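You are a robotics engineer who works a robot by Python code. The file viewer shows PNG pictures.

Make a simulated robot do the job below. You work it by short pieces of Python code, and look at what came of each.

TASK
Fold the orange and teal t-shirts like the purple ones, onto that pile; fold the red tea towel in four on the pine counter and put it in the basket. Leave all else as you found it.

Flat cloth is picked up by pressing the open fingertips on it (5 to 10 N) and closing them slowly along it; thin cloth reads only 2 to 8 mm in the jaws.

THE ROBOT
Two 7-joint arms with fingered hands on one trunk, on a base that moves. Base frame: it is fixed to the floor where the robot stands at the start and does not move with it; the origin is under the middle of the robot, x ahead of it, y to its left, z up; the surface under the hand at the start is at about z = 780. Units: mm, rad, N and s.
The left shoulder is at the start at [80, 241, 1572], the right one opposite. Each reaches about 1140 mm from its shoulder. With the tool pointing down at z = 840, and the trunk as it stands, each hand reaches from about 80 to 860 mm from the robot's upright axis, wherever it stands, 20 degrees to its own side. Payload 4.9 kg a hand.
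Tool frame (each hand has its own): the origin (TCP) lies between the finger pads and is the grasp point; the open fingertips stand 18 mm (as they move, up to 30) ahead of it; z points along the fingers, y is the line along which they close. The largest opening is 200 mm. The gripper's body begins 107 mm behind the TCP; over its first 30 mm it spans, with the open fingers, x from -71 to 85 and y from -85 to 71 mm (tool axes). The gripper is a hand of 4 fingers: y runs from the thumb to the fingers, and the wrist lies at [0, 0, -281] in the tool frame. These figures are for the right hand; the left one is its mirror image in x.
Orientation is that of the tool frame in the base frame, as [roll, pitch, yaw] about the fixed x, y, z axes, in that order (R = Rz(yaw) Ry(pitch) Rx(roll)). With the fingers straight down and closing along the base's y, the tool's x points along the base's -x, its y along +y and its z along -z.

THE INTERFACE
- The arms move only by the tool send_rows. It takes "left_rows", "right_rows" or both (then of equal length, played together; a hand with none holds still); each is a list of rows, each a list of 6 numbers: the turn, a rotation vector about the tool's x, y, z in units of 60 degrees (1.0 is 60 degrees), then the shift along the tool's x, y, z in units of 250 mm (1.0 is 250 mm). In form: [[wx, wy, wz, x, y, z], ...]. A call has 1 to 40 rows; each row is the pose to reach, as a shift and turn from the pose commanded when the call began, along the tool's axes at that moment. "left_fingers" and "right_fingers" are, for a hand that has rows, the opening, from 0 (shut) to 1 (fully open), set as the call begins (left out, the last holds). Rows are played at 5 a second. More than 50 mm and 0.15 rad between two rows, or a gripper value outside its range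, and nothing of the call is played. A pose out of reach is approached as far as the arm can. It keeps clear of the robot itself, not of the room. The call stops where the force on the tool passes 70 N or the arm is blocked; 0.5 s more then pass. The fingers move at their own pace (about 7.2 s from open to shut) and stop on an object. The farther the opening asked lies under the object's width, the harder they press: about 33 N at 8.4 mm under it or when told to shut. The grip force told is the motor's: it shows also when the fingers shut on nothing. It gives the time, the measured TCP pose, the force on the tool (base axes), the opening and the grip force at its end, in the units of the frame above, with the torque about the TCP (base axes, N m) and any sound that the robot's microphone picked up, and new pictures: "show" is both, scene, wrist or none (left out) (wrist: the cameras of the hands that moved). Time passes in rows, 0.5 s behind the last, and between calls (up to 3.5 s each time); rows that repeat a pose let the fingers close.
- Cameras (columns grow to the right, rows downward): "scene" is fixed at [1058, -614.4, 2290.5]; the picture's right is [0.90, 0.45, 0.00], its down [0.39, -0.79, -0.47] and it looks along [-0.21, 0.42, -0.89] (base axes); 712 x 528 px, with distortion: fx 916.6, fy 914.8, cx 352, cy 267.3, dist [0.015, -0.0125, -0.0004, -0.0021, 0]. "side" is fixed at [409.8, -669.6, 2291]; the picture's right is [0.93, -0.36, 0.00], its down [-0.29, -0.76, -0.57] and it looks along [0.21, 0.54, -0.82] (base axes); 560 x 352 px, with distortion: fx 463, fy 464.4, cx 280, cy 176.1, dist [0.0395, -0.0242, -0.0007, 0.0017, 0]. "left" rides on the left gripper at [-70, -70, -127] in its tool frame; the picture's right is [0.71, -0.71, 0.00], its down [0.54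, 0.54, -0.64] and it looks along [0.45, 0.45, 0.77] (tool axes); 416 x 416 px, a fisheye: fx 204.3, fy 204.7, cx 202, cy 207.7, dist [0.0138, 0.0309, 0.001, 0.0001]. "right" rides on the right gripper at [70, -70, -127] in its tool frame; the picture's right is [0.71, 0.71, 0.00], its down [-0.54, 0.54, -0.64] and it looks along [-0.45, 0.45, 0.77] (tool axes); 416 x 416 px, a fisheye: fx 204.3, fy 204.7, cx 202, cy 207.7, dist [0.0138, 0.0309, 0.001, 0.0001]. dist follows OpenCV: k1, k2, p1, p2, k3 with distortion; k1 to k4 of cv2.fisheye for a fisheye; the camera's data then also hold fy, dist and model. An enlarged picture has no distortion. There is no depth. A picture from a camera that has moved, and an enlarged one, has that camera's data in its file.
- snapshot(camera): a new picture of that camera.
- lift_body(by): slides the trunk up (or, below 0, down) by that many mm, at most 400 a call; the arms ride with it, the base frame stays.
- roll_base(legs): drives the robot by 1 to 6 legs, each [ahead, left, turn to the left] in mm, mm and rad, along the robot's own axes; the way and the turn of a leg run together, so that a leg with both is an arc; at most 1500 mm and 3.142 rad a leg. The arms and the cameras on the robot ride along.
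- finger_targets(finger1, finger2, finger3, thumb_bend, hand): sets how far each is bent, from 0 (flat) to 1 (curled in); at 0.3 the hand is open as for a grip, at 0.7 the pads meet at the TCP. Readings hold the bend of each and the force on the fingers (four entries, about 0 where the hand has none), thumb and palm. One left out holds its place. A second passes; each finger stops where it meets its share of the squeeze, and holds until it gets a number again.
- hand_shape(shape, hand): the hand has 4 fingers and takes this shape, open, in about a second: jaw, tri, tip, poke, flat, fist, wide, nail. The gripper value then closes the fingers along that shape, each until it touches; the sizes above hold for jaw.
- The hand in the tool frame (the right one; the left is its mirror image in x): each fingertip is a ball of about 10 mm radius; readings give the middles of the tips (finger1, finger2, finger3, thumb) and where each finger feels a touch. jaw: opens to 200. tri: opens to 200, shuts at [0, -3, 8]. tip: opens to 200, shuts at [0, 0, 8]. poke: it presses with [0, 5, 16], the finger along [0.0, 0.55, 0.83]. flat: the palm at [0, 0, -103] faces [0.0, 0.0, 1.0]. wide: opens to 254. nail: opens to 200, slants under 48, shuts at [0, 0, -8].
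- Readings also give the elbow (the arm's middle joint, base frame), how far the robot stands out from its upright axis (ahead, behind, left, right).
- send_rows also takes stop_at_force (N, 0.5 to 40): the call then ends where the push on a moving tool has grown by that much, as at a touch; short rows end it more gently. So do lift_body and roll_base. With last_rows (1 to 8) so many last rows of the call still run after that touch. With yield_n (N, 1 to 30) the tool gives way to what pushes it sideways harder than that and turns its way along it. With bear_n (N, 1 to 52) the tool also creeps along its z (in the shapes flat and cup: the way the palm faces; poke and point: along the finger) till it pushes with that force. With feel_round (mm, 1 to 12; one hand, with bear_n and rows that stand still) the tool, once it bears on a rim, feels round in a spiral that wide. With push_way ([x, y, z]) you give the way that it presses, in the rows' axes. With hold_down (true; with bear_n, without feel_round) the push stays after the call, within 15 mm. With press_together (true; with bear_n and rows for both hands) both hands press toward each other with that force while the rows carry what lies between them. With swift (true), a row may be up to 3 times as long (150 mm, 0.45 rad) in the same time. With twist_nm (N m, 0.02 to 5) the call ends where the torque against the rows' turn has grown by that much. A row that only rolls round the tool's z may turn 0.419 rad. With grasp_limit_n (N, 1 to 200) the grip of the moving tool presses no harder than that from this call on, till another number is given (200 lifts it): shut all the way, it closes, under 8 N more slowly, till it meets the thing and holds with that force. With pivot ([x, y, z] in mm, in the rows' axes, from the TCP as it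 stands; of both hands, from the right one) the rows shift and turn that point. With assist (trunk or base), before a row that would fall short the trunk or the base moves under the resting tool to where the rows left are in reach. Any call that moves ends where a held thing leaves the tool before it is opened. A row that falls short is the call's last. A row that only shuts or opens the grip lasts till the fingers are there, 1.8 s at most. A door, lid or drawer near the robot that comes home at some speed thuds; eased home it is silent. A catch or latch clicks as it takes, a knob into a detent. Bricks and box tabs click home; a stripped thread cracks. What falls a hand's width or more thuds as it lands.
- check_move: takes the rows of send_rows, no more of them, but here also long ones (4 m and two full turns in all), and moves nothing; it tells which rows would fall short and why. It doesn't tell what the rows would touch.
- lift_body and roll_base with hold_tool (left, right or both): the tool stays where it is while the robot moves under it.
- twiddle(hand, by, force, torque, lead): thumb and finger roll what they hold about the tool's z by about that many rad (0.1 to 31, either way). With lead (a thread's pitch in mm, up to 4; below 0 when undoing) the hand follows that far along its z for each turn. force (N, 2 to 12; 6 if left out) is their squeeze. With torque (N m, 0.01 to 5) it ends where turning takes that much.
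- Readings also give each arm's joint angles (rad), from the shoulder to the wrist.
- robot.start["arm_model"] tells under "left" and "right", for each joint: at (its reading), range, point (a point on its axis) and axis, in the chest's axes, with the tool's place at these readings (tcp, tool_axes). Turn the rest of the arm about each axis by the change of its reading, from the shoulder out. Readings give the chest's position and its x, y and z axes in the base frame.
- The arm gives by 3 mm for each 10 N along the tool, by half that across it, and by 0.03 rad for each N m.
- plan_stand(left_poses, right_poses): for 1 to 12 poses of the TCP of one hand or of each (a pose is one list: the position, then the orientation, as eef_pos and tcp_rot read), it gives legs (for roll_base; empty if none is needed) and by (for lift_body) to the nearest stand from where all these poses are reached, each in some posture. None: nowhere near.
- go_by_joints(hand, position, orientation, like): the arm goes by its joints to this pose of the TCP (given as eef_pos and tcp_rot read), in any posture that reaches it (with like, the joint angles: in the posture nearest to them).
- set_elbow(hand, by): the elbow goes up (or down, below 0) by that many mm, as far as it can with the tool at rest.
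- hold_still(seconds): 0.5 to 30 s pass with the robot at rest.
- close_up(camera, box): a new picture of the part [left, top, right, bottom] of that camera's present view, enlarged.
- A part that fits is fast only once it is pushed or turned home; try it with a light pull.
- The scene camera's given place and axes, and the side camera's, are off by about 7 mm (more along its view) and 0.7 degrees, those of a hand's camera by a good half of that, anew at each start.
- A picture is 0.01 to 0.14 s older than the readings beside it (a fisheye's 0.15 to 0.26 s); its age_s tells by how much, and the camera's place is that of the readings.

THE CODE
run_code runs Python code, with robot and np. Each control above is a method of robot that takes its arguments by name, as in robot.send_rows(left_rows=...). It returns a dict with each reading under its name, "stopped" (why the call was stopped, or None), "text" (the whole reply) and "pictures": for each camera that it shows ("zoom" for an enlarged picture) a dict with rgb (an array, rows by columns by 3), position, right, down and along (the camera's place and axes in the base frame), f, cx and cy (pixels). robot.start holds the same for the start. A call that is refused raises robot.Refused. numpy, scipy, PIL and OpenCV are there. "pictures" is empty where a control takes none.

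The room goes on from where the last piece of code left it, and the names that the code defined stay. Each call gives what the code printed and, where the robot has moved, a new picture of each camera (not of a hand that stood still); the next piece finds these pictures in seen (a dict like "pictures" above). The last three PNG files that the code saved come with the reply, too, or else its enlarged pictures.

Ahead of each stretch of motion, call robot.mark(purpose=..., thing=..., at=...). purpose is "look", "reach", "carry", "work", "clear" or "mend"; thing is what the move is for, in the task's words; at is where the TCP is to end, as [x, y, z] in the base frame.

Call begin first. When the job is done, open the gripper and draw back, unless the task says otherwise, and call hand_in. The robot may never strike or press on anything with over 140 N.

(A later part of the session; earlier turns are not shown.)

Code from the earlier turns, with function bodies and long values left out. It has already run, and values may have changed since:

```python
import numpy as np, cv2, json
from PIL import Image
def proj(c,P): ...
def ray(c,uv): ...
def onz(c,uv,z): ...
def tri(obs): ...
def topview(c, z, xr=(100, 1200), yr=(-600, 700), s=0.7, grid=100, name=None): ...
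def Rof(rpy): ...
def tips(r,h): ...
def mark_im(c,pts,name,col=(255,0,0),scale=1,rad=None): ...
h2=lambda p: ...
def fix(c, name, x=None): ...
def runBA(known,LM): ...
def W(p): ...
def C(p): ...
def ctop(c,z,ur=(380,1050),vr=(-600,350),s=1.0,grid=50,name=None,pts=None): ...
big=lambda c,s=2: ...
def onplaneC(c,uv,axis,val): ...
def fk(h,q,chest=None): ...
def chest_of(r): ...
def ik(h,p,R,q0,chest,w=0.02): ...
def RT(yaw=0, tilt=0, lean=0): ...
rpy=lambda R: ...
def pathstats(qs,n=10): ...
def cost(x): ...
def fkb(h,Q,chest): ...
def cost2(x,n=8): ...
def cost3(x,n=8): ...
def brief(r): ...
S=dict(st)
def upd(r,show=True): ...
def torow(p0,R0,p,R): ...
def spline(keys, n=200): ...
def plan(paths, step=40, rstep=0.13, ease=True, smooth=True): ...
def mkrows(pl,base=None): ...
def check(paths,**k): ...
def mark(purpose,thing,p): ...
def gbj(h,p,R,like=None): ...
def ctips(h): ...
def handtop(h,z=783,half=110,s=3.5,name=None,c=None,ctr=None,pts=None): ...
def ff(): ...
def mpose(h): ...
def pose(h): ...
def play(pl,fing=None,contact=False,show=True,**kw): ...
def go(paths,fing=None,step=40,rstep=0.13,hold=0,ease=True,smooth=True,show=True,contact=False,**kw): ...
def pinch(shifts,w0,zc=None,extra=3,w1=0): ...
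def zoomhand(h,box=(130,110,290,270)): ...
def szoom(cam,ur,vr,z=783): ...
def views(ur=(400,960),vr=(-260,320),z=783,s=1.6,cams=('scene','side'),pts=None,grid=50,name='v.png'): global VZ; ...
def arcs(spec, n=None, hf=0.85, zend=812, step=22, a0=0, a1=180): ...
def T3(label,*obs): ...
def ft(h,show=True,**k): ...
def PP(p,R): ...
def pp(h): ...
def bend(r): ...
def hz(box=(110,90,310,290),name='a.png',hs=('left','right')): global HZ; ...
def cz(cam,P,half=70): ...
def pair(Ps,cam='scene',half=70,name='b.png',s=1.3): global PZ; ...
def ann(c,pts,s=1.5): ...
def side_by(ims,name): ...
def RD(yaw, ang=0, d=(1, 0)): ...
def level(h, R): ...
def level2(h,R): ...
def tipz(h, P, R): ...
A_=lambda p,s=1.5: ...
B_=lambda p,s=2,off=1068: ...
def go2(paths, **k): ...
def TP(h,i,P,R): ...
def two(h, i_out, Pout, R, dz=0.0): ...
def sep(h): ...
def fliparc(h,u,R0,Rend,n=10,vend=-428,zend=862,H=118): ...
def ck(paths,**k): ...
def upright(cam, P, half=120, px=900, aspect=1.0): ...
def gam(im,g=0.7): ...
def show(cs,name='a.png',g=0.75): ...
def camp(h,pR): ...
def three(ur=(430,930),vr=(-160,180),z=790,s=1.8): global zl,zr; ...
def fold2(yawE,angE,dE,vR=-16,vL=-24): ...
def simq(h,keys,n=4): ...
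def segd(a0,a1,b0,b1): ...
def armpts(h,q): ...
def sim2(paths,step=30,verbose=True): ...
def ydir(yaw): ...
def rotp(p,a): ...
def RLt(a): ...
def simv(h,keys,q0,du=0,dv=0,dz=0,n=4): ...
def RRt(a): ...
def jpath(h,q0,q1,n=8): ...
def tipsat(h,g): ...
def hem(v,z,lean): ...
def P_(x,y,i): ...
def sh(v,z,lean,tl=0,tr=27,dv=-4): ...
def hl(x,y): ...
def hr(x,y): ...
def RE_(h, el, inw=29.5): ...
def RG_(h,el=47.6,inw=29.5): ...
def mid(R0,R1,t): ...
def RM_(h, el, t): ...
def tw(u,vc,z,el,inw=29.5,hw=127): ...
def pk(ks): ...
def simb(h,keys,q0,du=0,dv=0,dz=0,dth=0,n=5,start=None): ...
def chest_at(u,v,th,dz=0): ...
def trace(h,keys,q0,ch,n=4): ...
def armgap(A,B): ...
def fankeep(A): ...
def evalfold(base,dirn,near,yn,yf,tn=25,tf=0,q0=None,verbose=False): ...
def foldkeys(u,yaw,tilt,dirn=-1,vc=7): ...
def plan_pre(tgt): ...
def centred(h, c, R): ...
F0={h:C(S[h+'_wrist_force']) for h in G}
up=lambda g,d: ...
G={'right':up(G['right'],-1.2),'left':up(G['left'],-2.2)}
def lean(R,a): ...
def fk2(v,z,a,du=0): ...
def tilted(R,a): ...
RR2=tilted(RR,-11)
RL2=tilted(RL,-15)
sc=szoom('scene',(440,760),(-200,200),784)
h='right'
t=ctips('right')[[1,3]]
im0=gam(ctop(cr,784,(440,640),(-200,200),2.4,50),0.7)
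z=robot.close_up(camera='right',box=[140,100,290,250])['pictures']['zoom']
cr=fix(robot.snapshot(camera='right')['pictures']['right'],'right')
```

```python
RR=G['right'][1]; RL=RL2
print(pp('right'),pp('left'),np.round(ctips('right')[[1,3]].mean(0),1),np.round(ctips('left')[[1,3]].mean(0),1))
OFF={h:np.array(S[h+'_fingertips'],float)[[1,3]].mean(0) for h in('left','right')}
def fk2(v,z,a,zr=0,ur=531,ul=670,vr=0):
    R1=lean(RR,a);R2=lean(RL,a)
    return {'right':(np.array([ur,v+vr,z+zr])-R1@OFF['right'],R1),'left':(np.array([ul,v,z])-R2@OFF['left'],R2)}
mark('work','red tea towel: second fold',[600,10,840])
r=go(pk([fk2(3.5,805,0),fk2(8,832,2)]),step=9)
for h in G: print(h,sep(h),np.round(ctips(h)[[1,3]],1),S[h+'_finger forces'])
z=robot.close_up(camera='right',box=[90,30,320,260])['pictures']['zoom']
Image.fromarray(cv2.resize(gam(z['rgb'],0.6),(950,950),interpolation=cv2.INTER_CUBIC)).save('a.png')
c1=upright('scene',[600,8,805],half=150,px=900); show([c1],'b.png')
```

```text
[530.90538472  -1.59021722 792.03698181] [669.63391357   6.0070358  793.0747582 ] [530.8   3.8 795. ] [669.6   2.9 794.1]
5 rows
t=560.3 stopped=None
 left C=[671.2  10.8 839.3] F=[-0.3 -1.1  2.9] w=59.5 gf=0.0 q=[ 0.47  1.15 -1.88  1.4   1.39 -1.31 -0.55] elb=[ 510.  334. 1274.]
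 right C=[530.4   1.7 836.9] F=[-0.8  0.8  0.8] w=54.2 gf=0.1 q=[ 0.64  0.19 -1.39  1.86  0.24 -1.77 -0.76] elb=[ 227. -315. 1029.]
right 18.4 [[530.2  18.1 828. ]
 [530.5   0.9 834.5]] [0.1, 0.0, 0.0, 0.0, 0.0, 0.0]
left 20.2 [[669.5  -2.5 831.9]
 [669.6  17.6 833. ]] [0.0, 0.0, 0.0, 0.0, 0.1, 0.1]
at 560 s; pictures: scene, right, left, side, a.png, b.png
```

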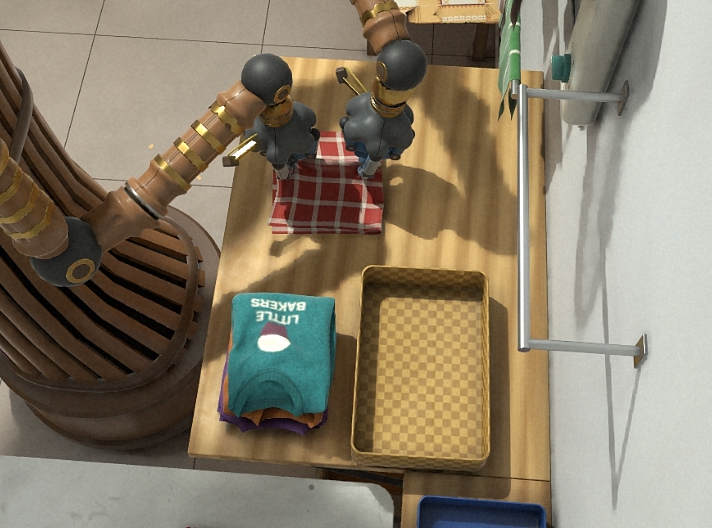

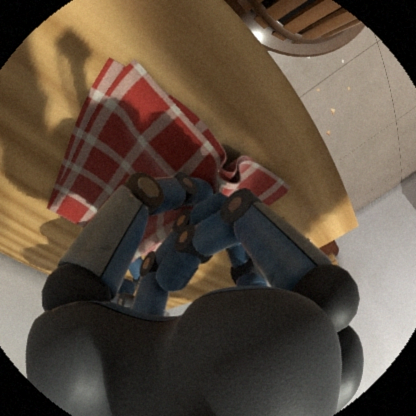

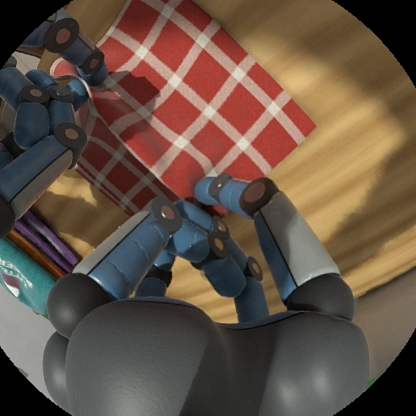

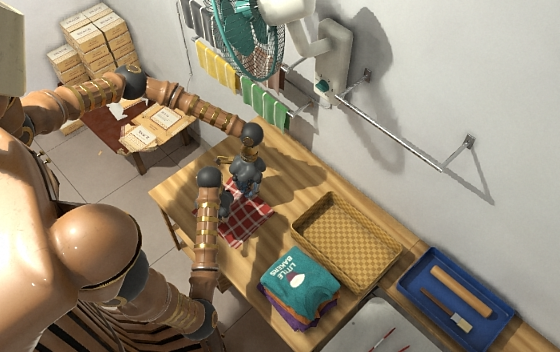

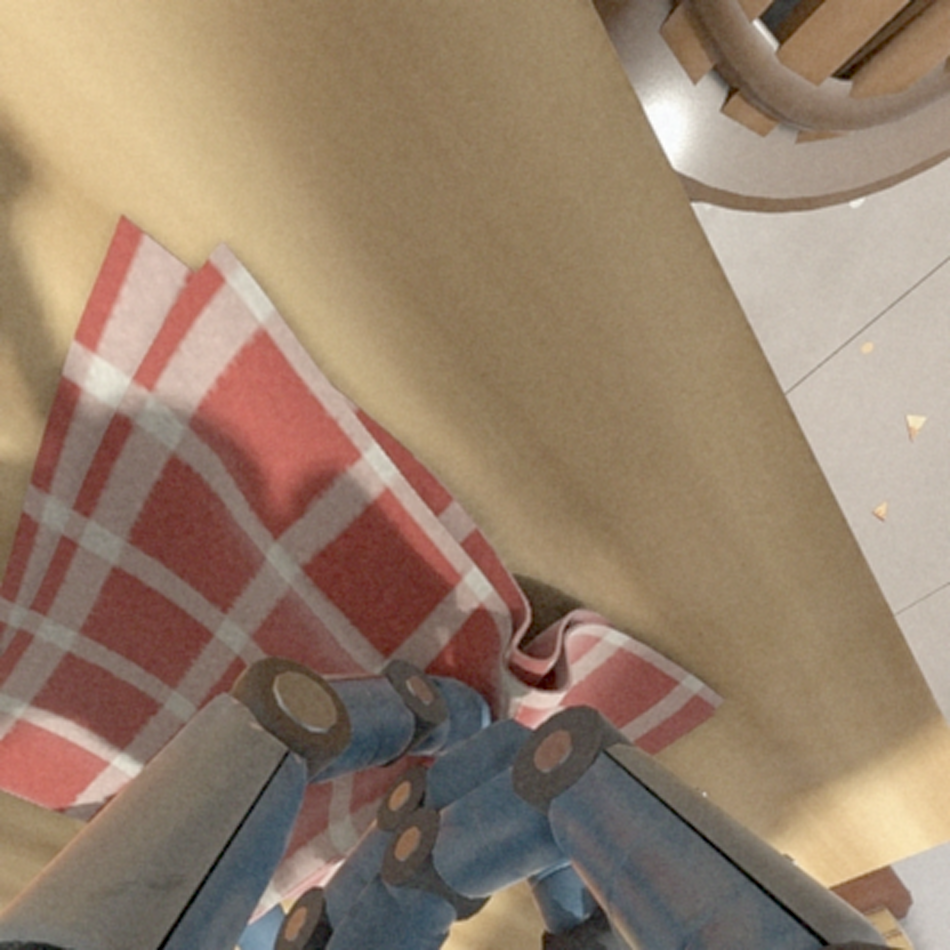

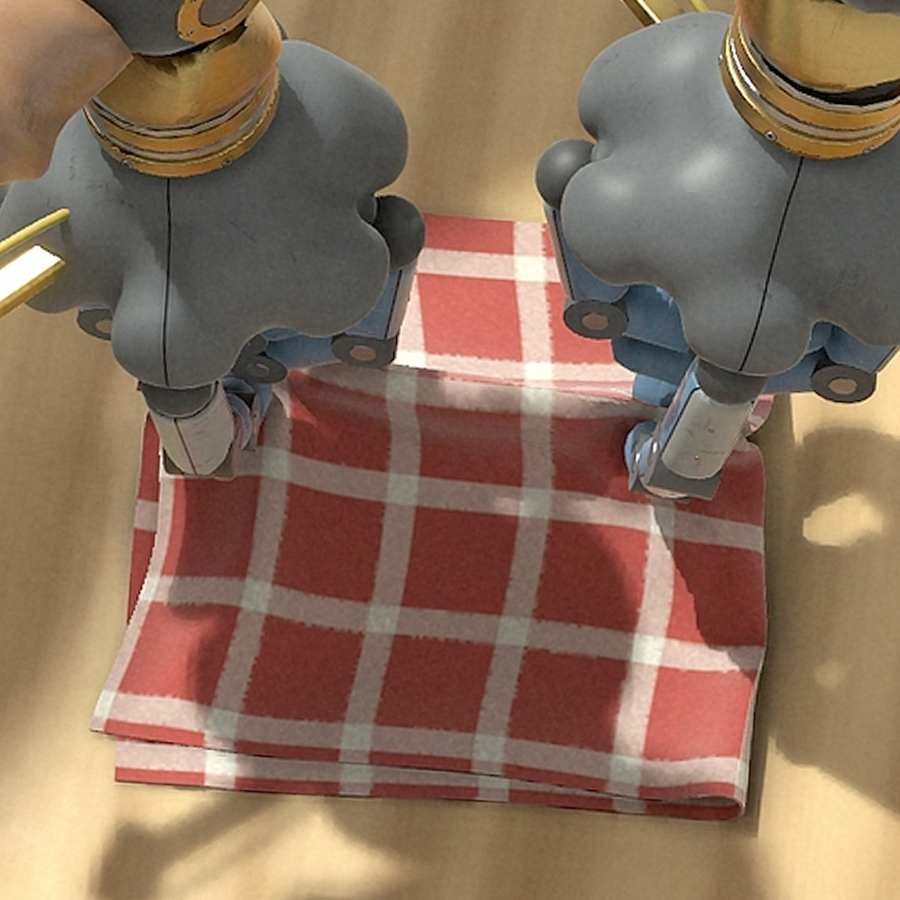

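```python
ks=[fk2(24,868,8),fk2(52,901,17,zr=3),fk2(82,916,24,zr=5)]
lay=[fk2(30,905,29,zr=5),fk2(-10,865,35,zr=3),fk2(-35,808,39)]
sim2(pk(ks+lay),step=25); print(ck(pk(ks+lay),step=25))
for k in lay: print(np.round(camp('right',k['right'])),np.round(camp('left',k['left'])))
```

```text
0 [[205, 205], [214, 170]] {'left': ([1.4, 1.4, -1.3, -0.5], np.float64(0.0), [515, 329, 1284]), 'right': ([1.9, 0.3, -1.8, -0.7], np.float64(0.0), [232, -320, 1030])}
2 [[209, 208], [215, 170]] {'left': ([1.4, 1.4, -1.4, -0.5], np.float64(0.0), [528, 325, 1311]), 'right': ([1.9, 0.4, -1.8, -0.8], np.float64(0.0), [226, -317, 1028])}
4 [[211, 210], [215, 170]] {'left': ([1.5, 1.4, -1.6, -0.4], np.float64(0.0), [539, 321, 1338]), 'right': ([2.0, 0.5, -1.7, -0.7], np.float64(0.0), [226, -315, 1028])}
6 [[212, 211], [215, 170]] {'left': ([1.4, 1.4, -1.6, -0.3], np.float64(0.0), [551, 280, 1340]), 'right': ([2.0, 0.5, -1.7, -0.9], np.float64(0.0), [172, -282, 1019])}
8 [[213, 211], [215, 170]] {'left': ([1.2, 1.4, -1.7, -0.3], np.float64(0.0), [555, 207, 1323]), 'right': ([2.0, 0.5, -1.7, -1.2], np.float64(0.0), [121, -238, 1021])}
10 [[211, 210], [215, 170]] {'left': ([1.0, 1.4, -1.7, -0.3], np.float64(0.0), [544, 145, 1297]), 'right': ([1.9, 0.5, -1.7, -1.4], np.float64(0.0), [104, -222, 1024])}
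12 [[209, 207], [215, 170]] {'left': ([0.8, 1.4, -1.7, -0.4], np.float64(0.0), [526, 97, 1274]), 'right': ([1.8, 0.6, -1.6, -1.5], np.float64(0.0), [101, -218, 1024])}
13 [[207, 206], [215, 170]] {'left': ([0.7, 1.4, -1.6, -0.4], np.float64(0.0), [515, 76, 1263]), 'right': ([1.8, 0.6, -1.6, -1.6], np.float64(0.0), [102, -219, 1024])}
14 rows: every row is in reach
[ 454. -104.  975.] [ 629.   31. 1068.]
[ 454. -150.  919.] [ 629.  -26. 1027.]
[ 454. -179.  849.] [629. -62. 969.]
at 560 s; pictures: scene, side
```

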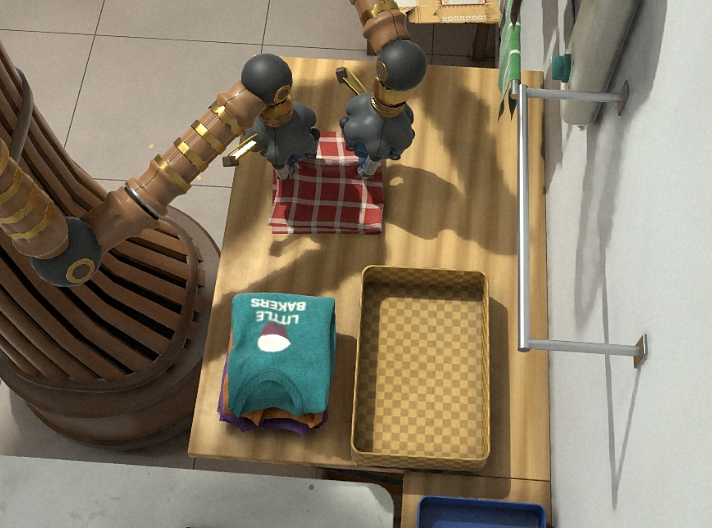

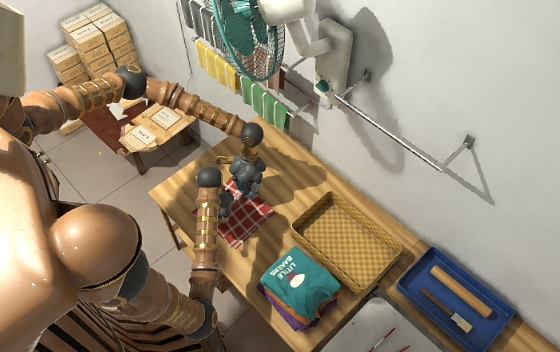

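```python
mark('work','red tea towel: second fold',[600,82,918])
r=go(pk(ks),step=18)
for h in G: print(h,sep(h),np.round(ctips(h)[[1,3]],1))
z=robot.close_up(camera='right',box=[60,60,340,340])['pictures']['zoom']; z2=robot.close_up(camera='left',box=[40,40,340,340])['pictures']['zoom']
Image.fromarray(np.hstack([cv2.resize(gam(z['rgb'],0.6),(950,950),interpolation=cv2.INTER_CUBIC),cv2.resize(gam(z2['rgb'],0.8),(950,950),interpolation=cv2.INTER_CUBIC)])).save('a.png')
c1=upright('scene',[600,85,840],half=160,px=900); c2=upright('side',[600,85,840],half=160,px=900); show([c1,c2],'b.png')
```

```text
7 rows
t=562.4 stopped=None
 left C=[671.9  82.8 923.5] F=[ 0.5 -2.3  0.3] w=59.5 gf=0.1 q=[ 0.4   1.34 -1.95  1.48  1.41 -1.6  -0.35] elb=[ 544.  319. 1347.]
 right C=[530.4  74.3 923.7] F=[-0.4  1.8  2.5] w=54.6 gf=0.1 q=[ 0.65  0.13 -1.29  2.    0.47 -1.65 -0.78] elb=[ 206. -303. 1024.]
right 18.4 [[530.6  92.9 921.7]
 [530.5  74.5 921.2]]
left 20.2 [[670.2  73.3 911.6]
 [670.3  91.5 920.2]]
at 563 s; pictures: scene, right, left, side, a.png, b.png
```

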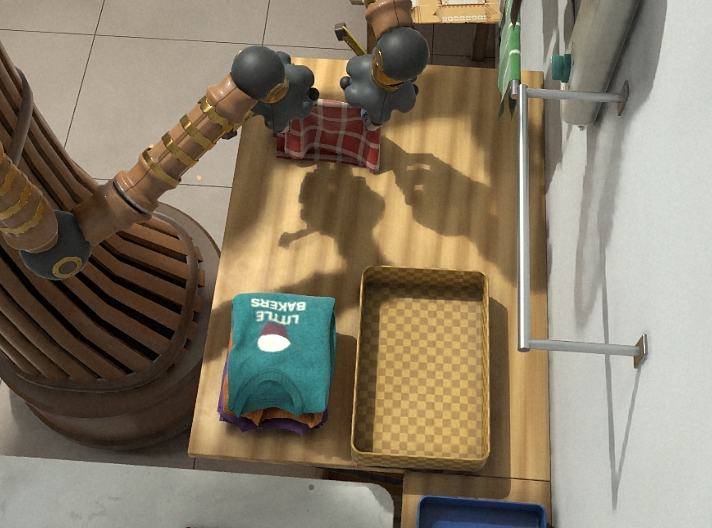

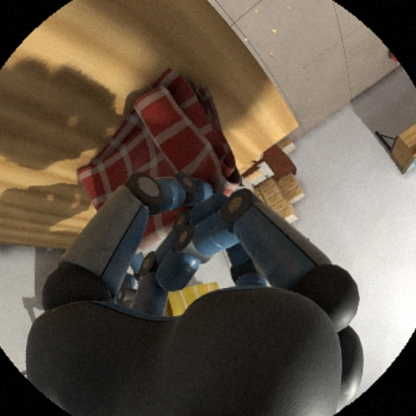

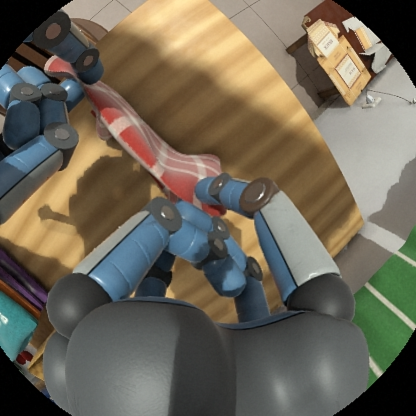

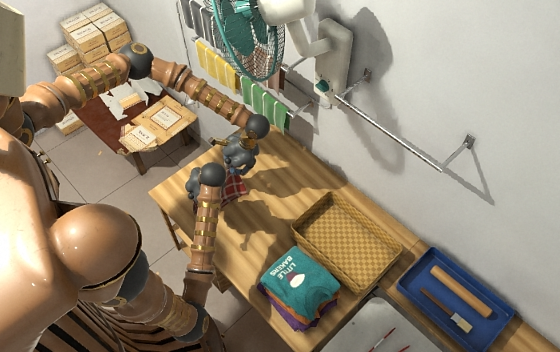

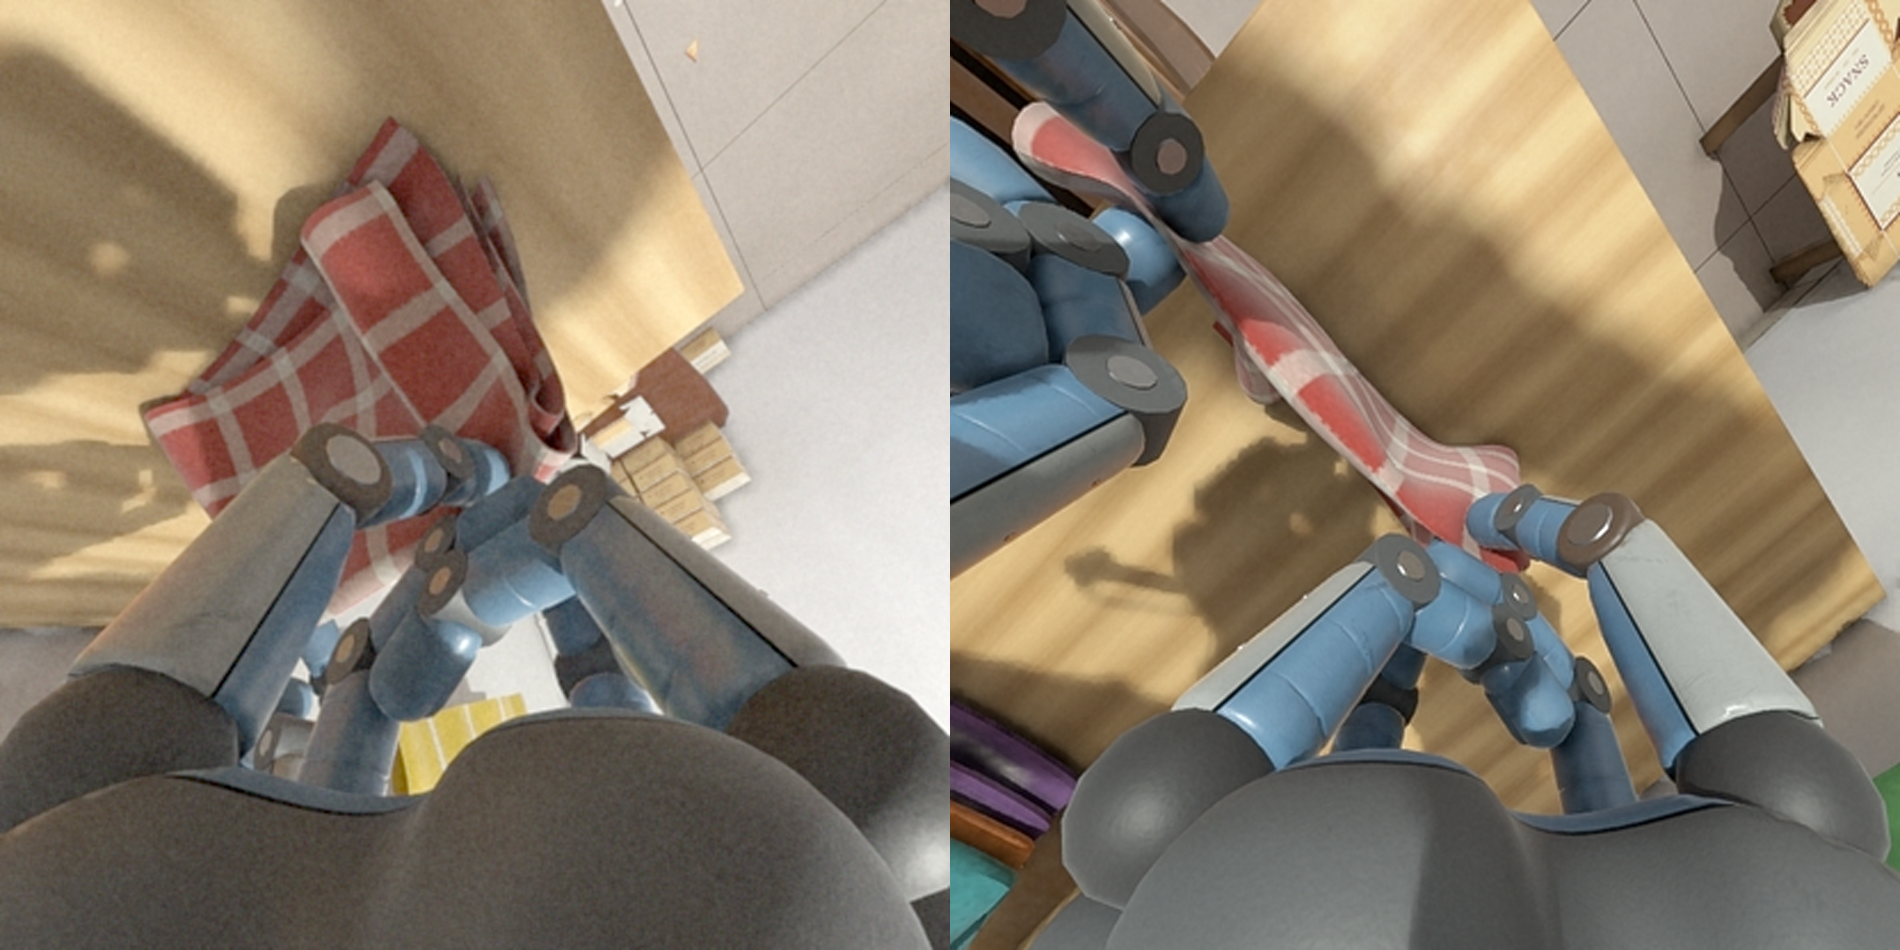

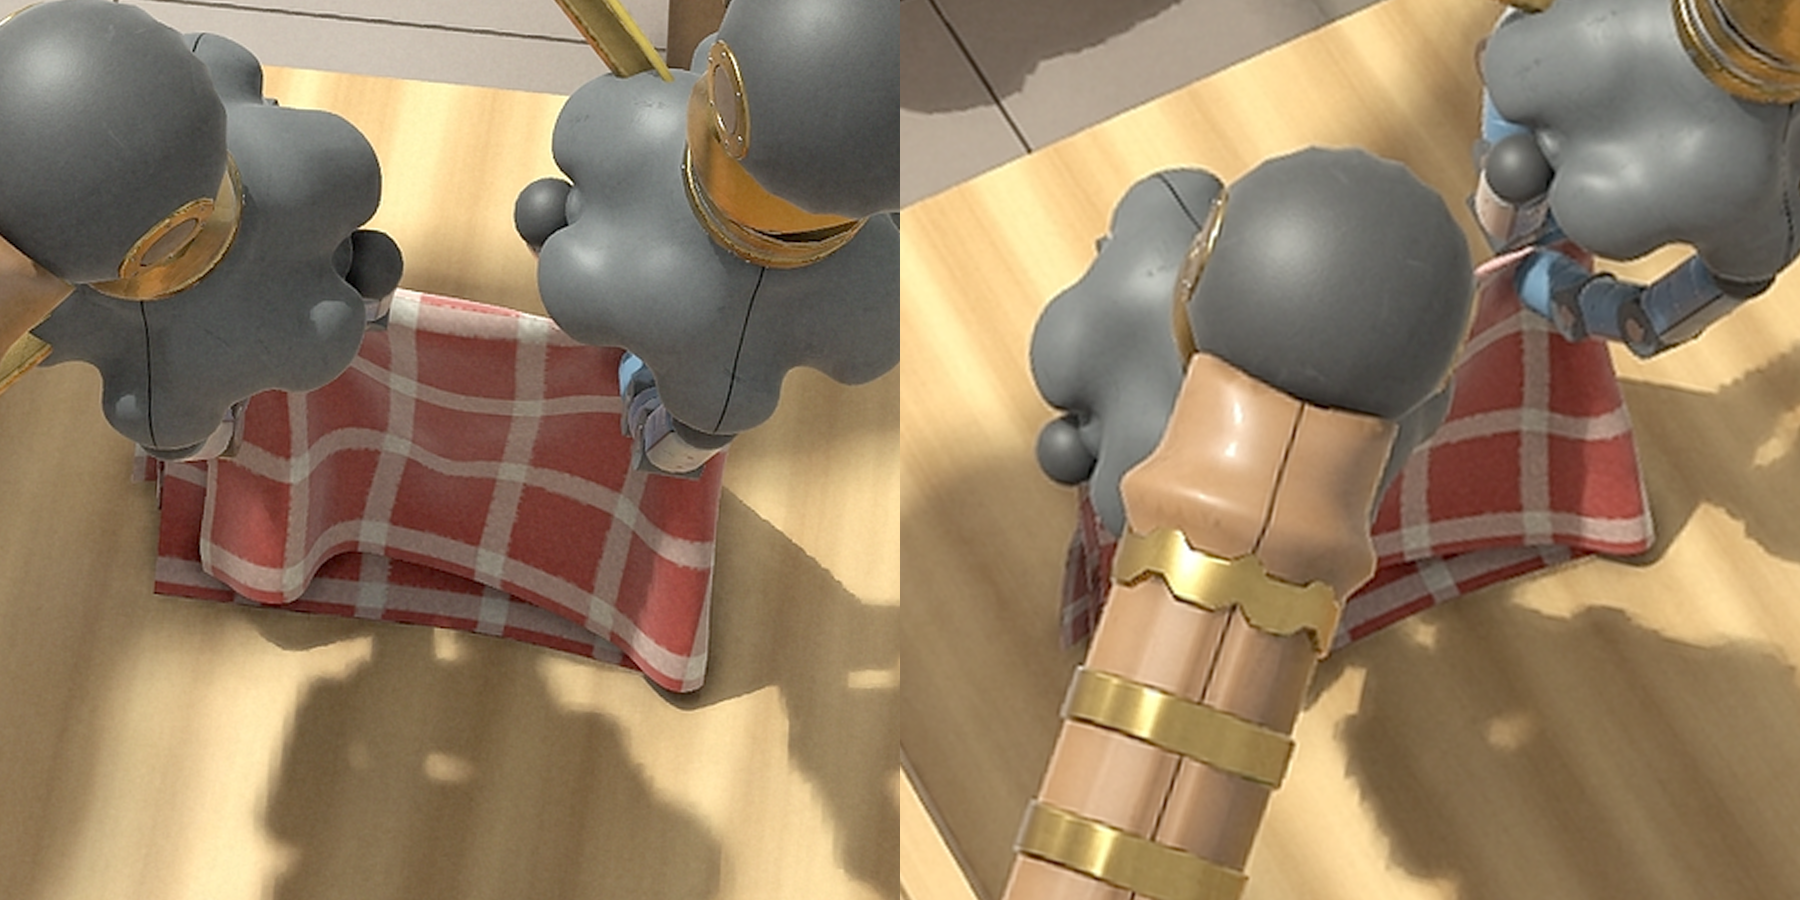

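```python
z=robot.close_up(camera='right',box=[120,55,260,195])['pictures']['zoom']; ZR=fix(z,'right')
Image.fromarray(cv2.resize(gam(z['rgb'],0.55),(1248,1248),interpolation=cv2.INTER_CUBIC)).save('a.png')
c1=upright('scene',[590,75,815],half=110,px=1100,aspect=1.3); show([c1],'b.png',g=0.6)
```

```text
at 563 s; pictures: a.png, b.png
```

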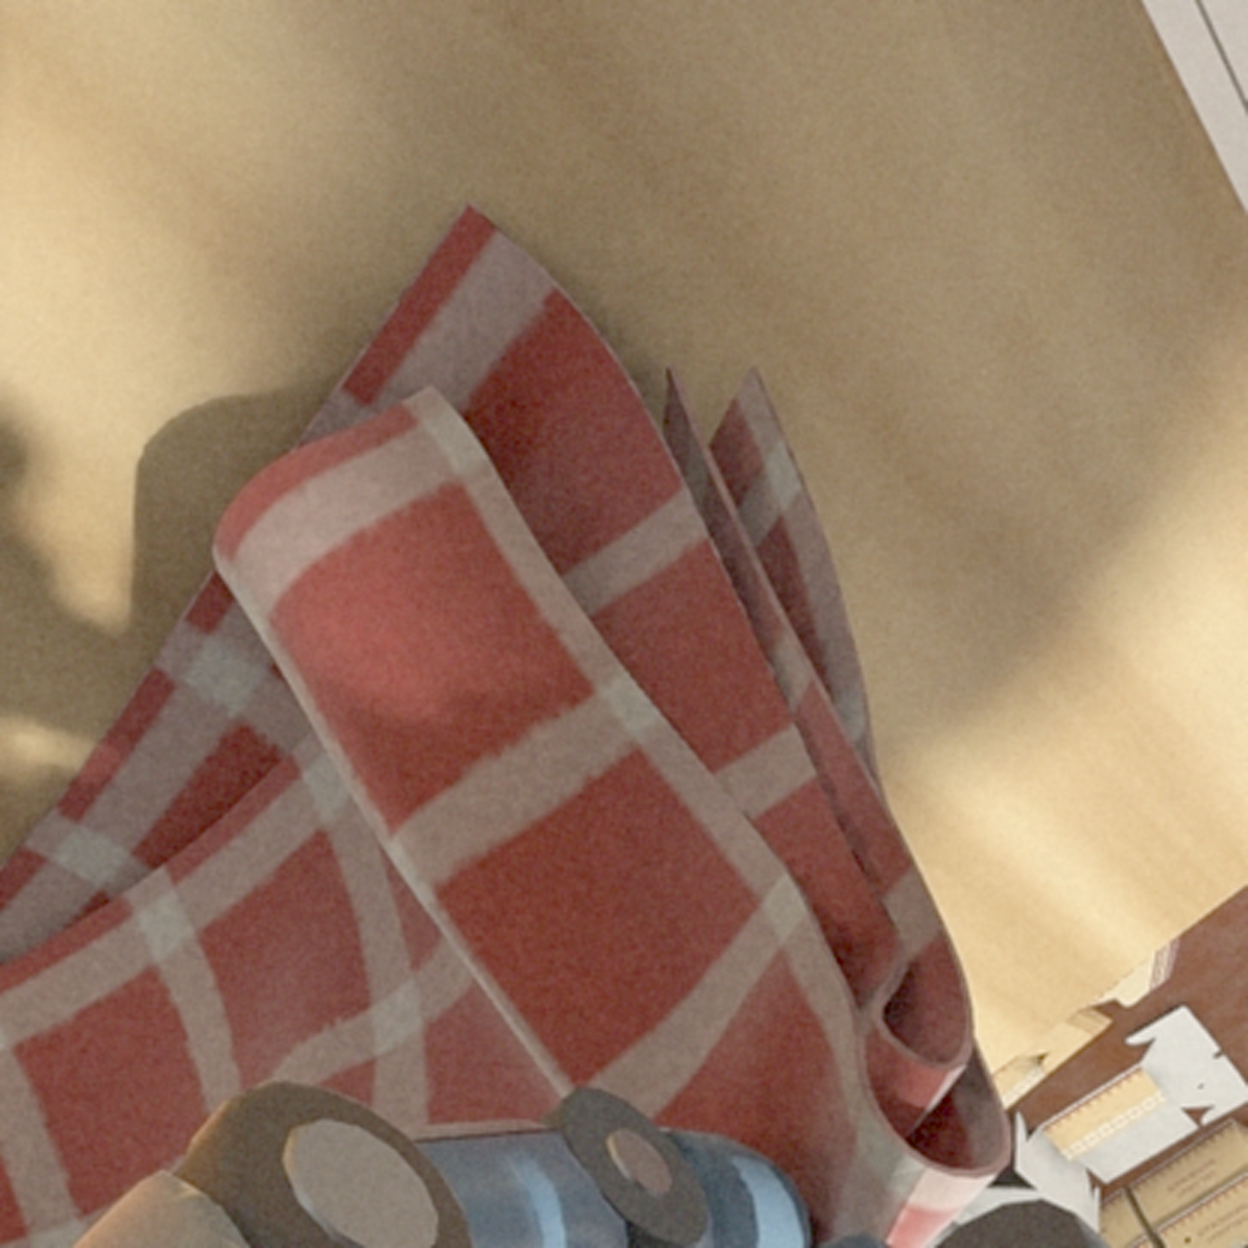

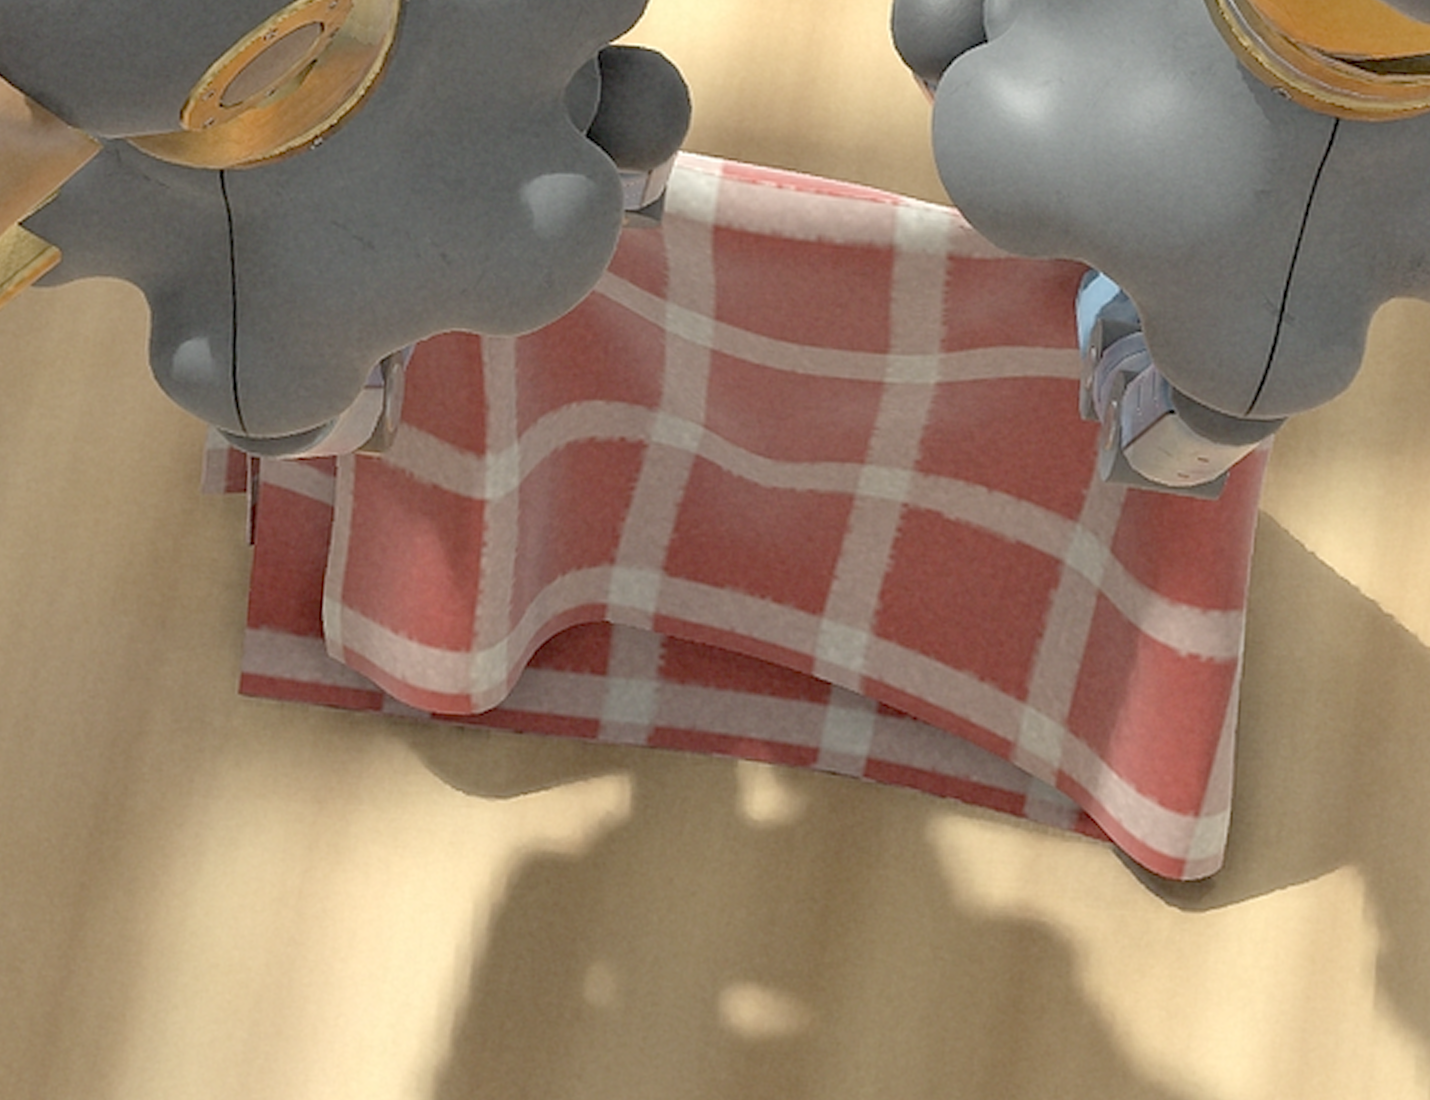

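```python
r=go(pk([fk2(88,936,25,zr=10,ur=528,ul=672)]),step=9)
for h in G: print(h,sep(h),np.round(ctips(h)[[1,3]],1))
z=robot.close_up(camera='right',box=[70,55,270,255])['pictures']['zoom']; ZR=fix(z,'right')
Image.fromarray(cv2.resize(gam(z['rgb'],0.55),(1248,1248),interpolation=cv2.INTER_CUBIC)).save('a.png')
c1=upright('scene',[590,80,825],half=110,px=1100,aspect=1.3); show([c1],'b.png',g=0.6)
```

```text
3 rows
t=564.3 stopped=None
 left C=[674.   88.5 943. ] F=[ 0.2 -0.9  0. ] w=59.5 gf=0.0 q=[ 0.41  1.36 -1.94  1.51  1.42 -1.63 -0.34] elb=[ 545.  325. 1358.]
 right C=[527.5  80.3 947.8] F=[-1.4  0.8  0.1] w=54.6 gf=0.1 q=[ 0.6   0.17 -1.27  2.04  0.52 -1.67 -0.71] elb=[ 224. -311. 1027.]
right 18.4 [[527.5  98.9 946.1]
 [527.6  80.5 945.3]]
left 20.2 [[672.3  79.1 930.9]
 [672.4  97.2 939.8]]
at 565 s; pictures: scene, right, left, side, a.png, b.png
```

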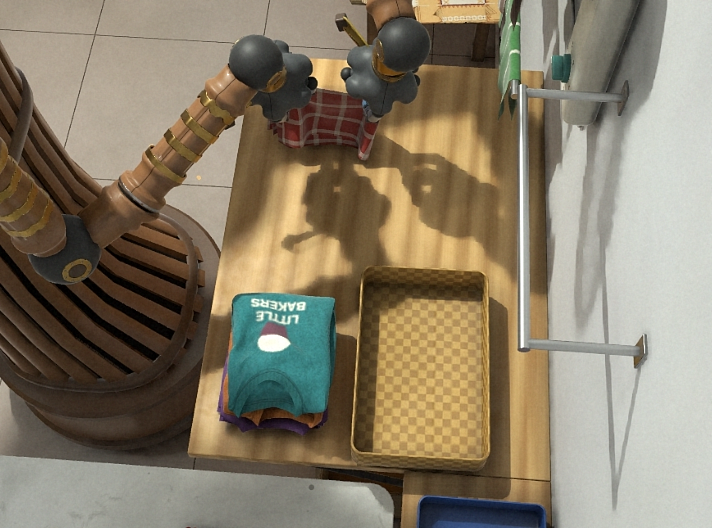

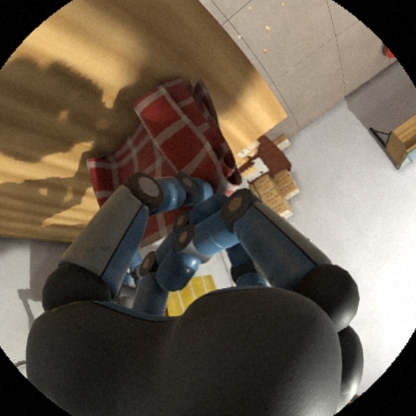

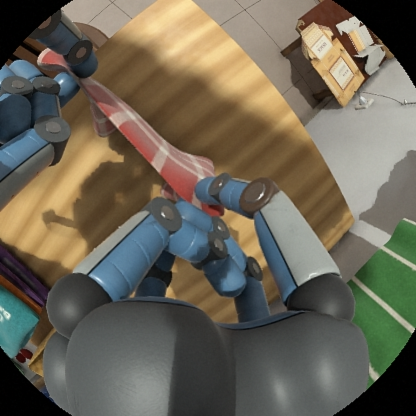

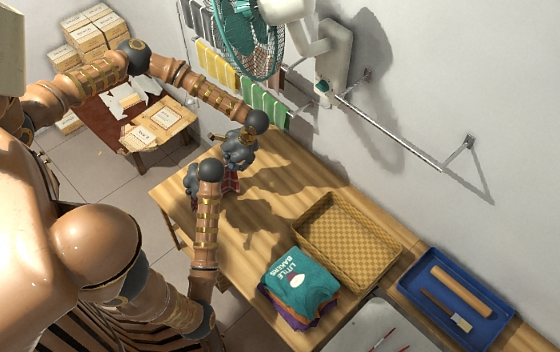

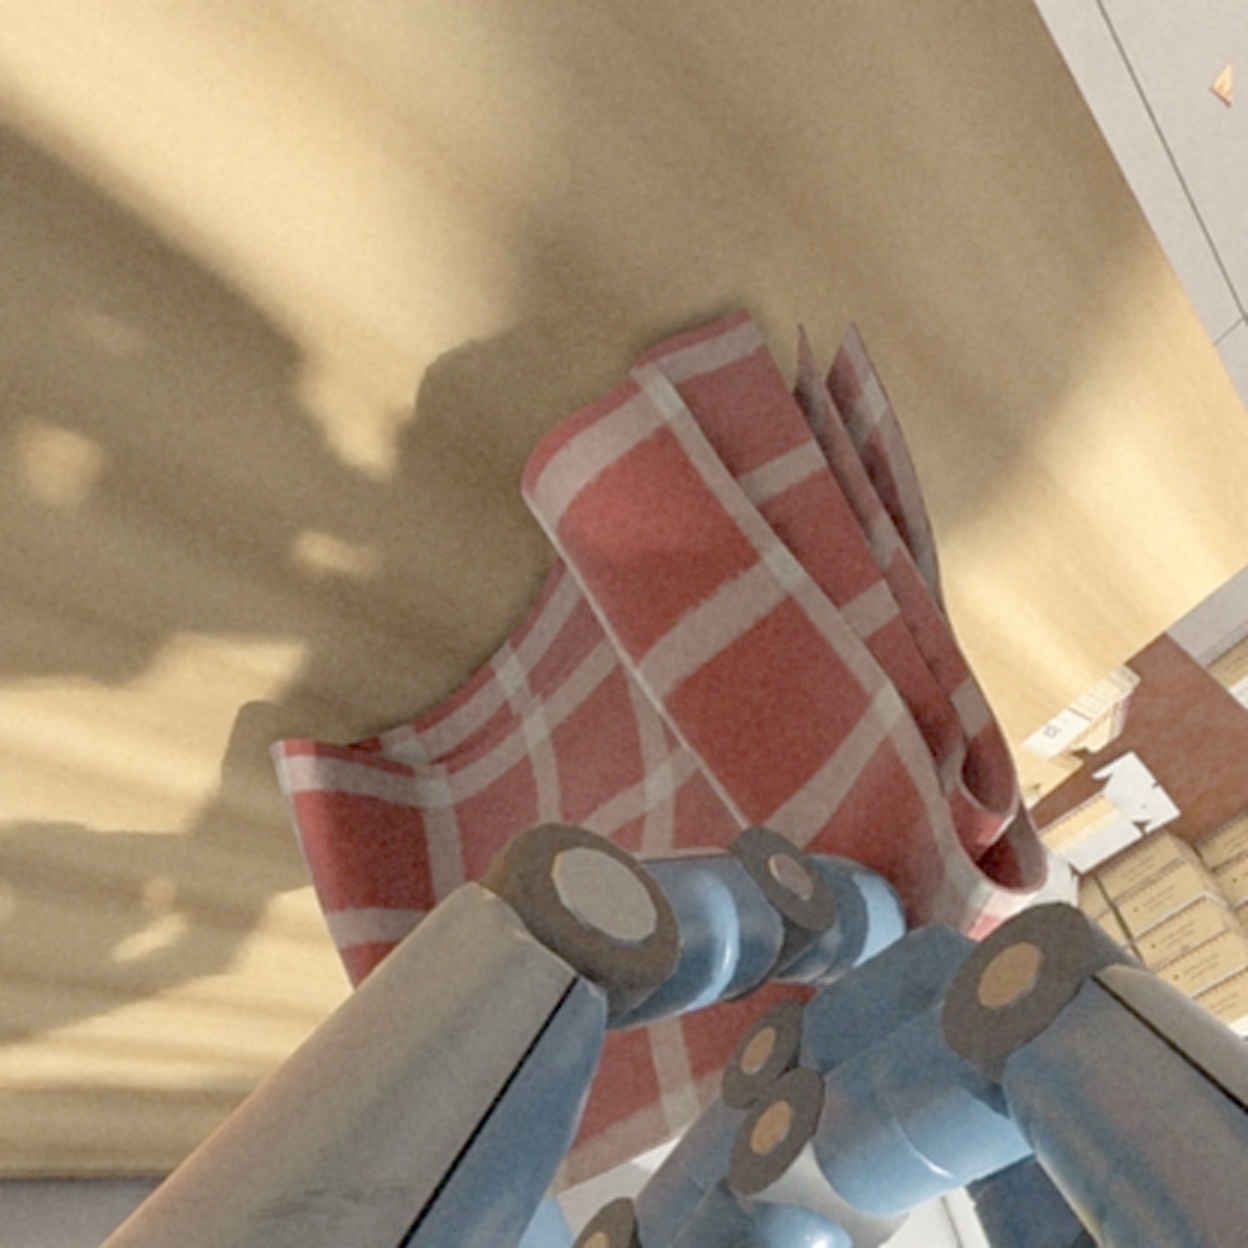

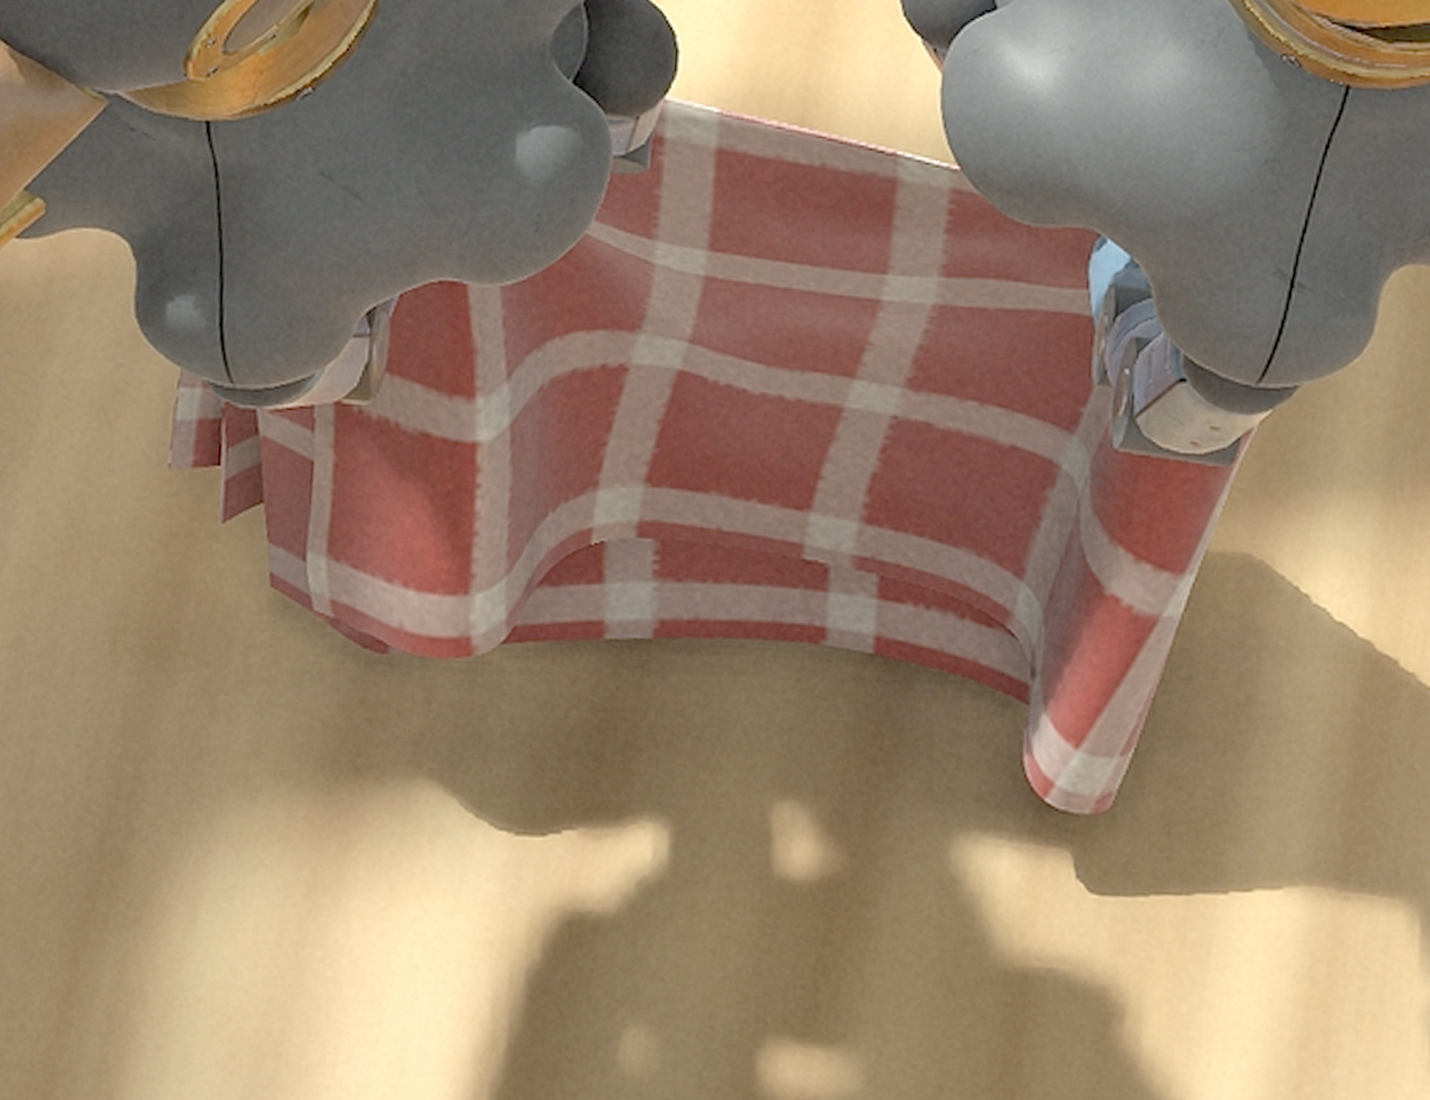

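```python
s3=lambda x,y:(x/3,y/3)
T3('far right tube',(c1,(1075,808)),(ZR,s3(278,745)))
T3('outer right near corner',(c1,(312,610)),(ZR,s3(645,362)))
T3('inner right near corner',(c1,(270,586)),(ZR,s3(748,310)))
T3('inner left near corner',(c1,(222,522)),(ZR,s3(801,325)))
T3('outer left near corner',(c1,(168,467)),(ZR,s3(853,322)))
T3('inner right, stripe 3',(c1,(852,648)),(ZR,s3(500,645)))
T3('outer right, stripe 2',(c1,(485,652)),(ZR,s3(527,480)))
z2=robot.close_up(camera='left',box=[60,60,280,280])['pictures']['zoom']; ZL=fix(z2,'left')
Image.fromarray(cv2.resize(gam(z2['rgb'],0.8),(1248,1248),interpolation=cv2.INTER_CUBIC)).save('a.png')
```

```text
far right tube [667.3  48.1 796.2] [0.4 0.4]
outer right near corner [511.7  58.6 819. ] [0.1 0.1]
inner right near corner [497.3  86.3 786.6] [0.5 0.5]
inner left near corner [488.1  86.9 806.4] [0.5 0.5]
outer left near corner [477.9  85.4 824.1] [0.2 0.2]
inner right, stripe 3 [616.6  92.4 778.7] [0.1 0.1]
outer right, stripe 2 [547.4  53.3 818.5] [0.2 0.2]
at 566 s; pictures: a.png
```

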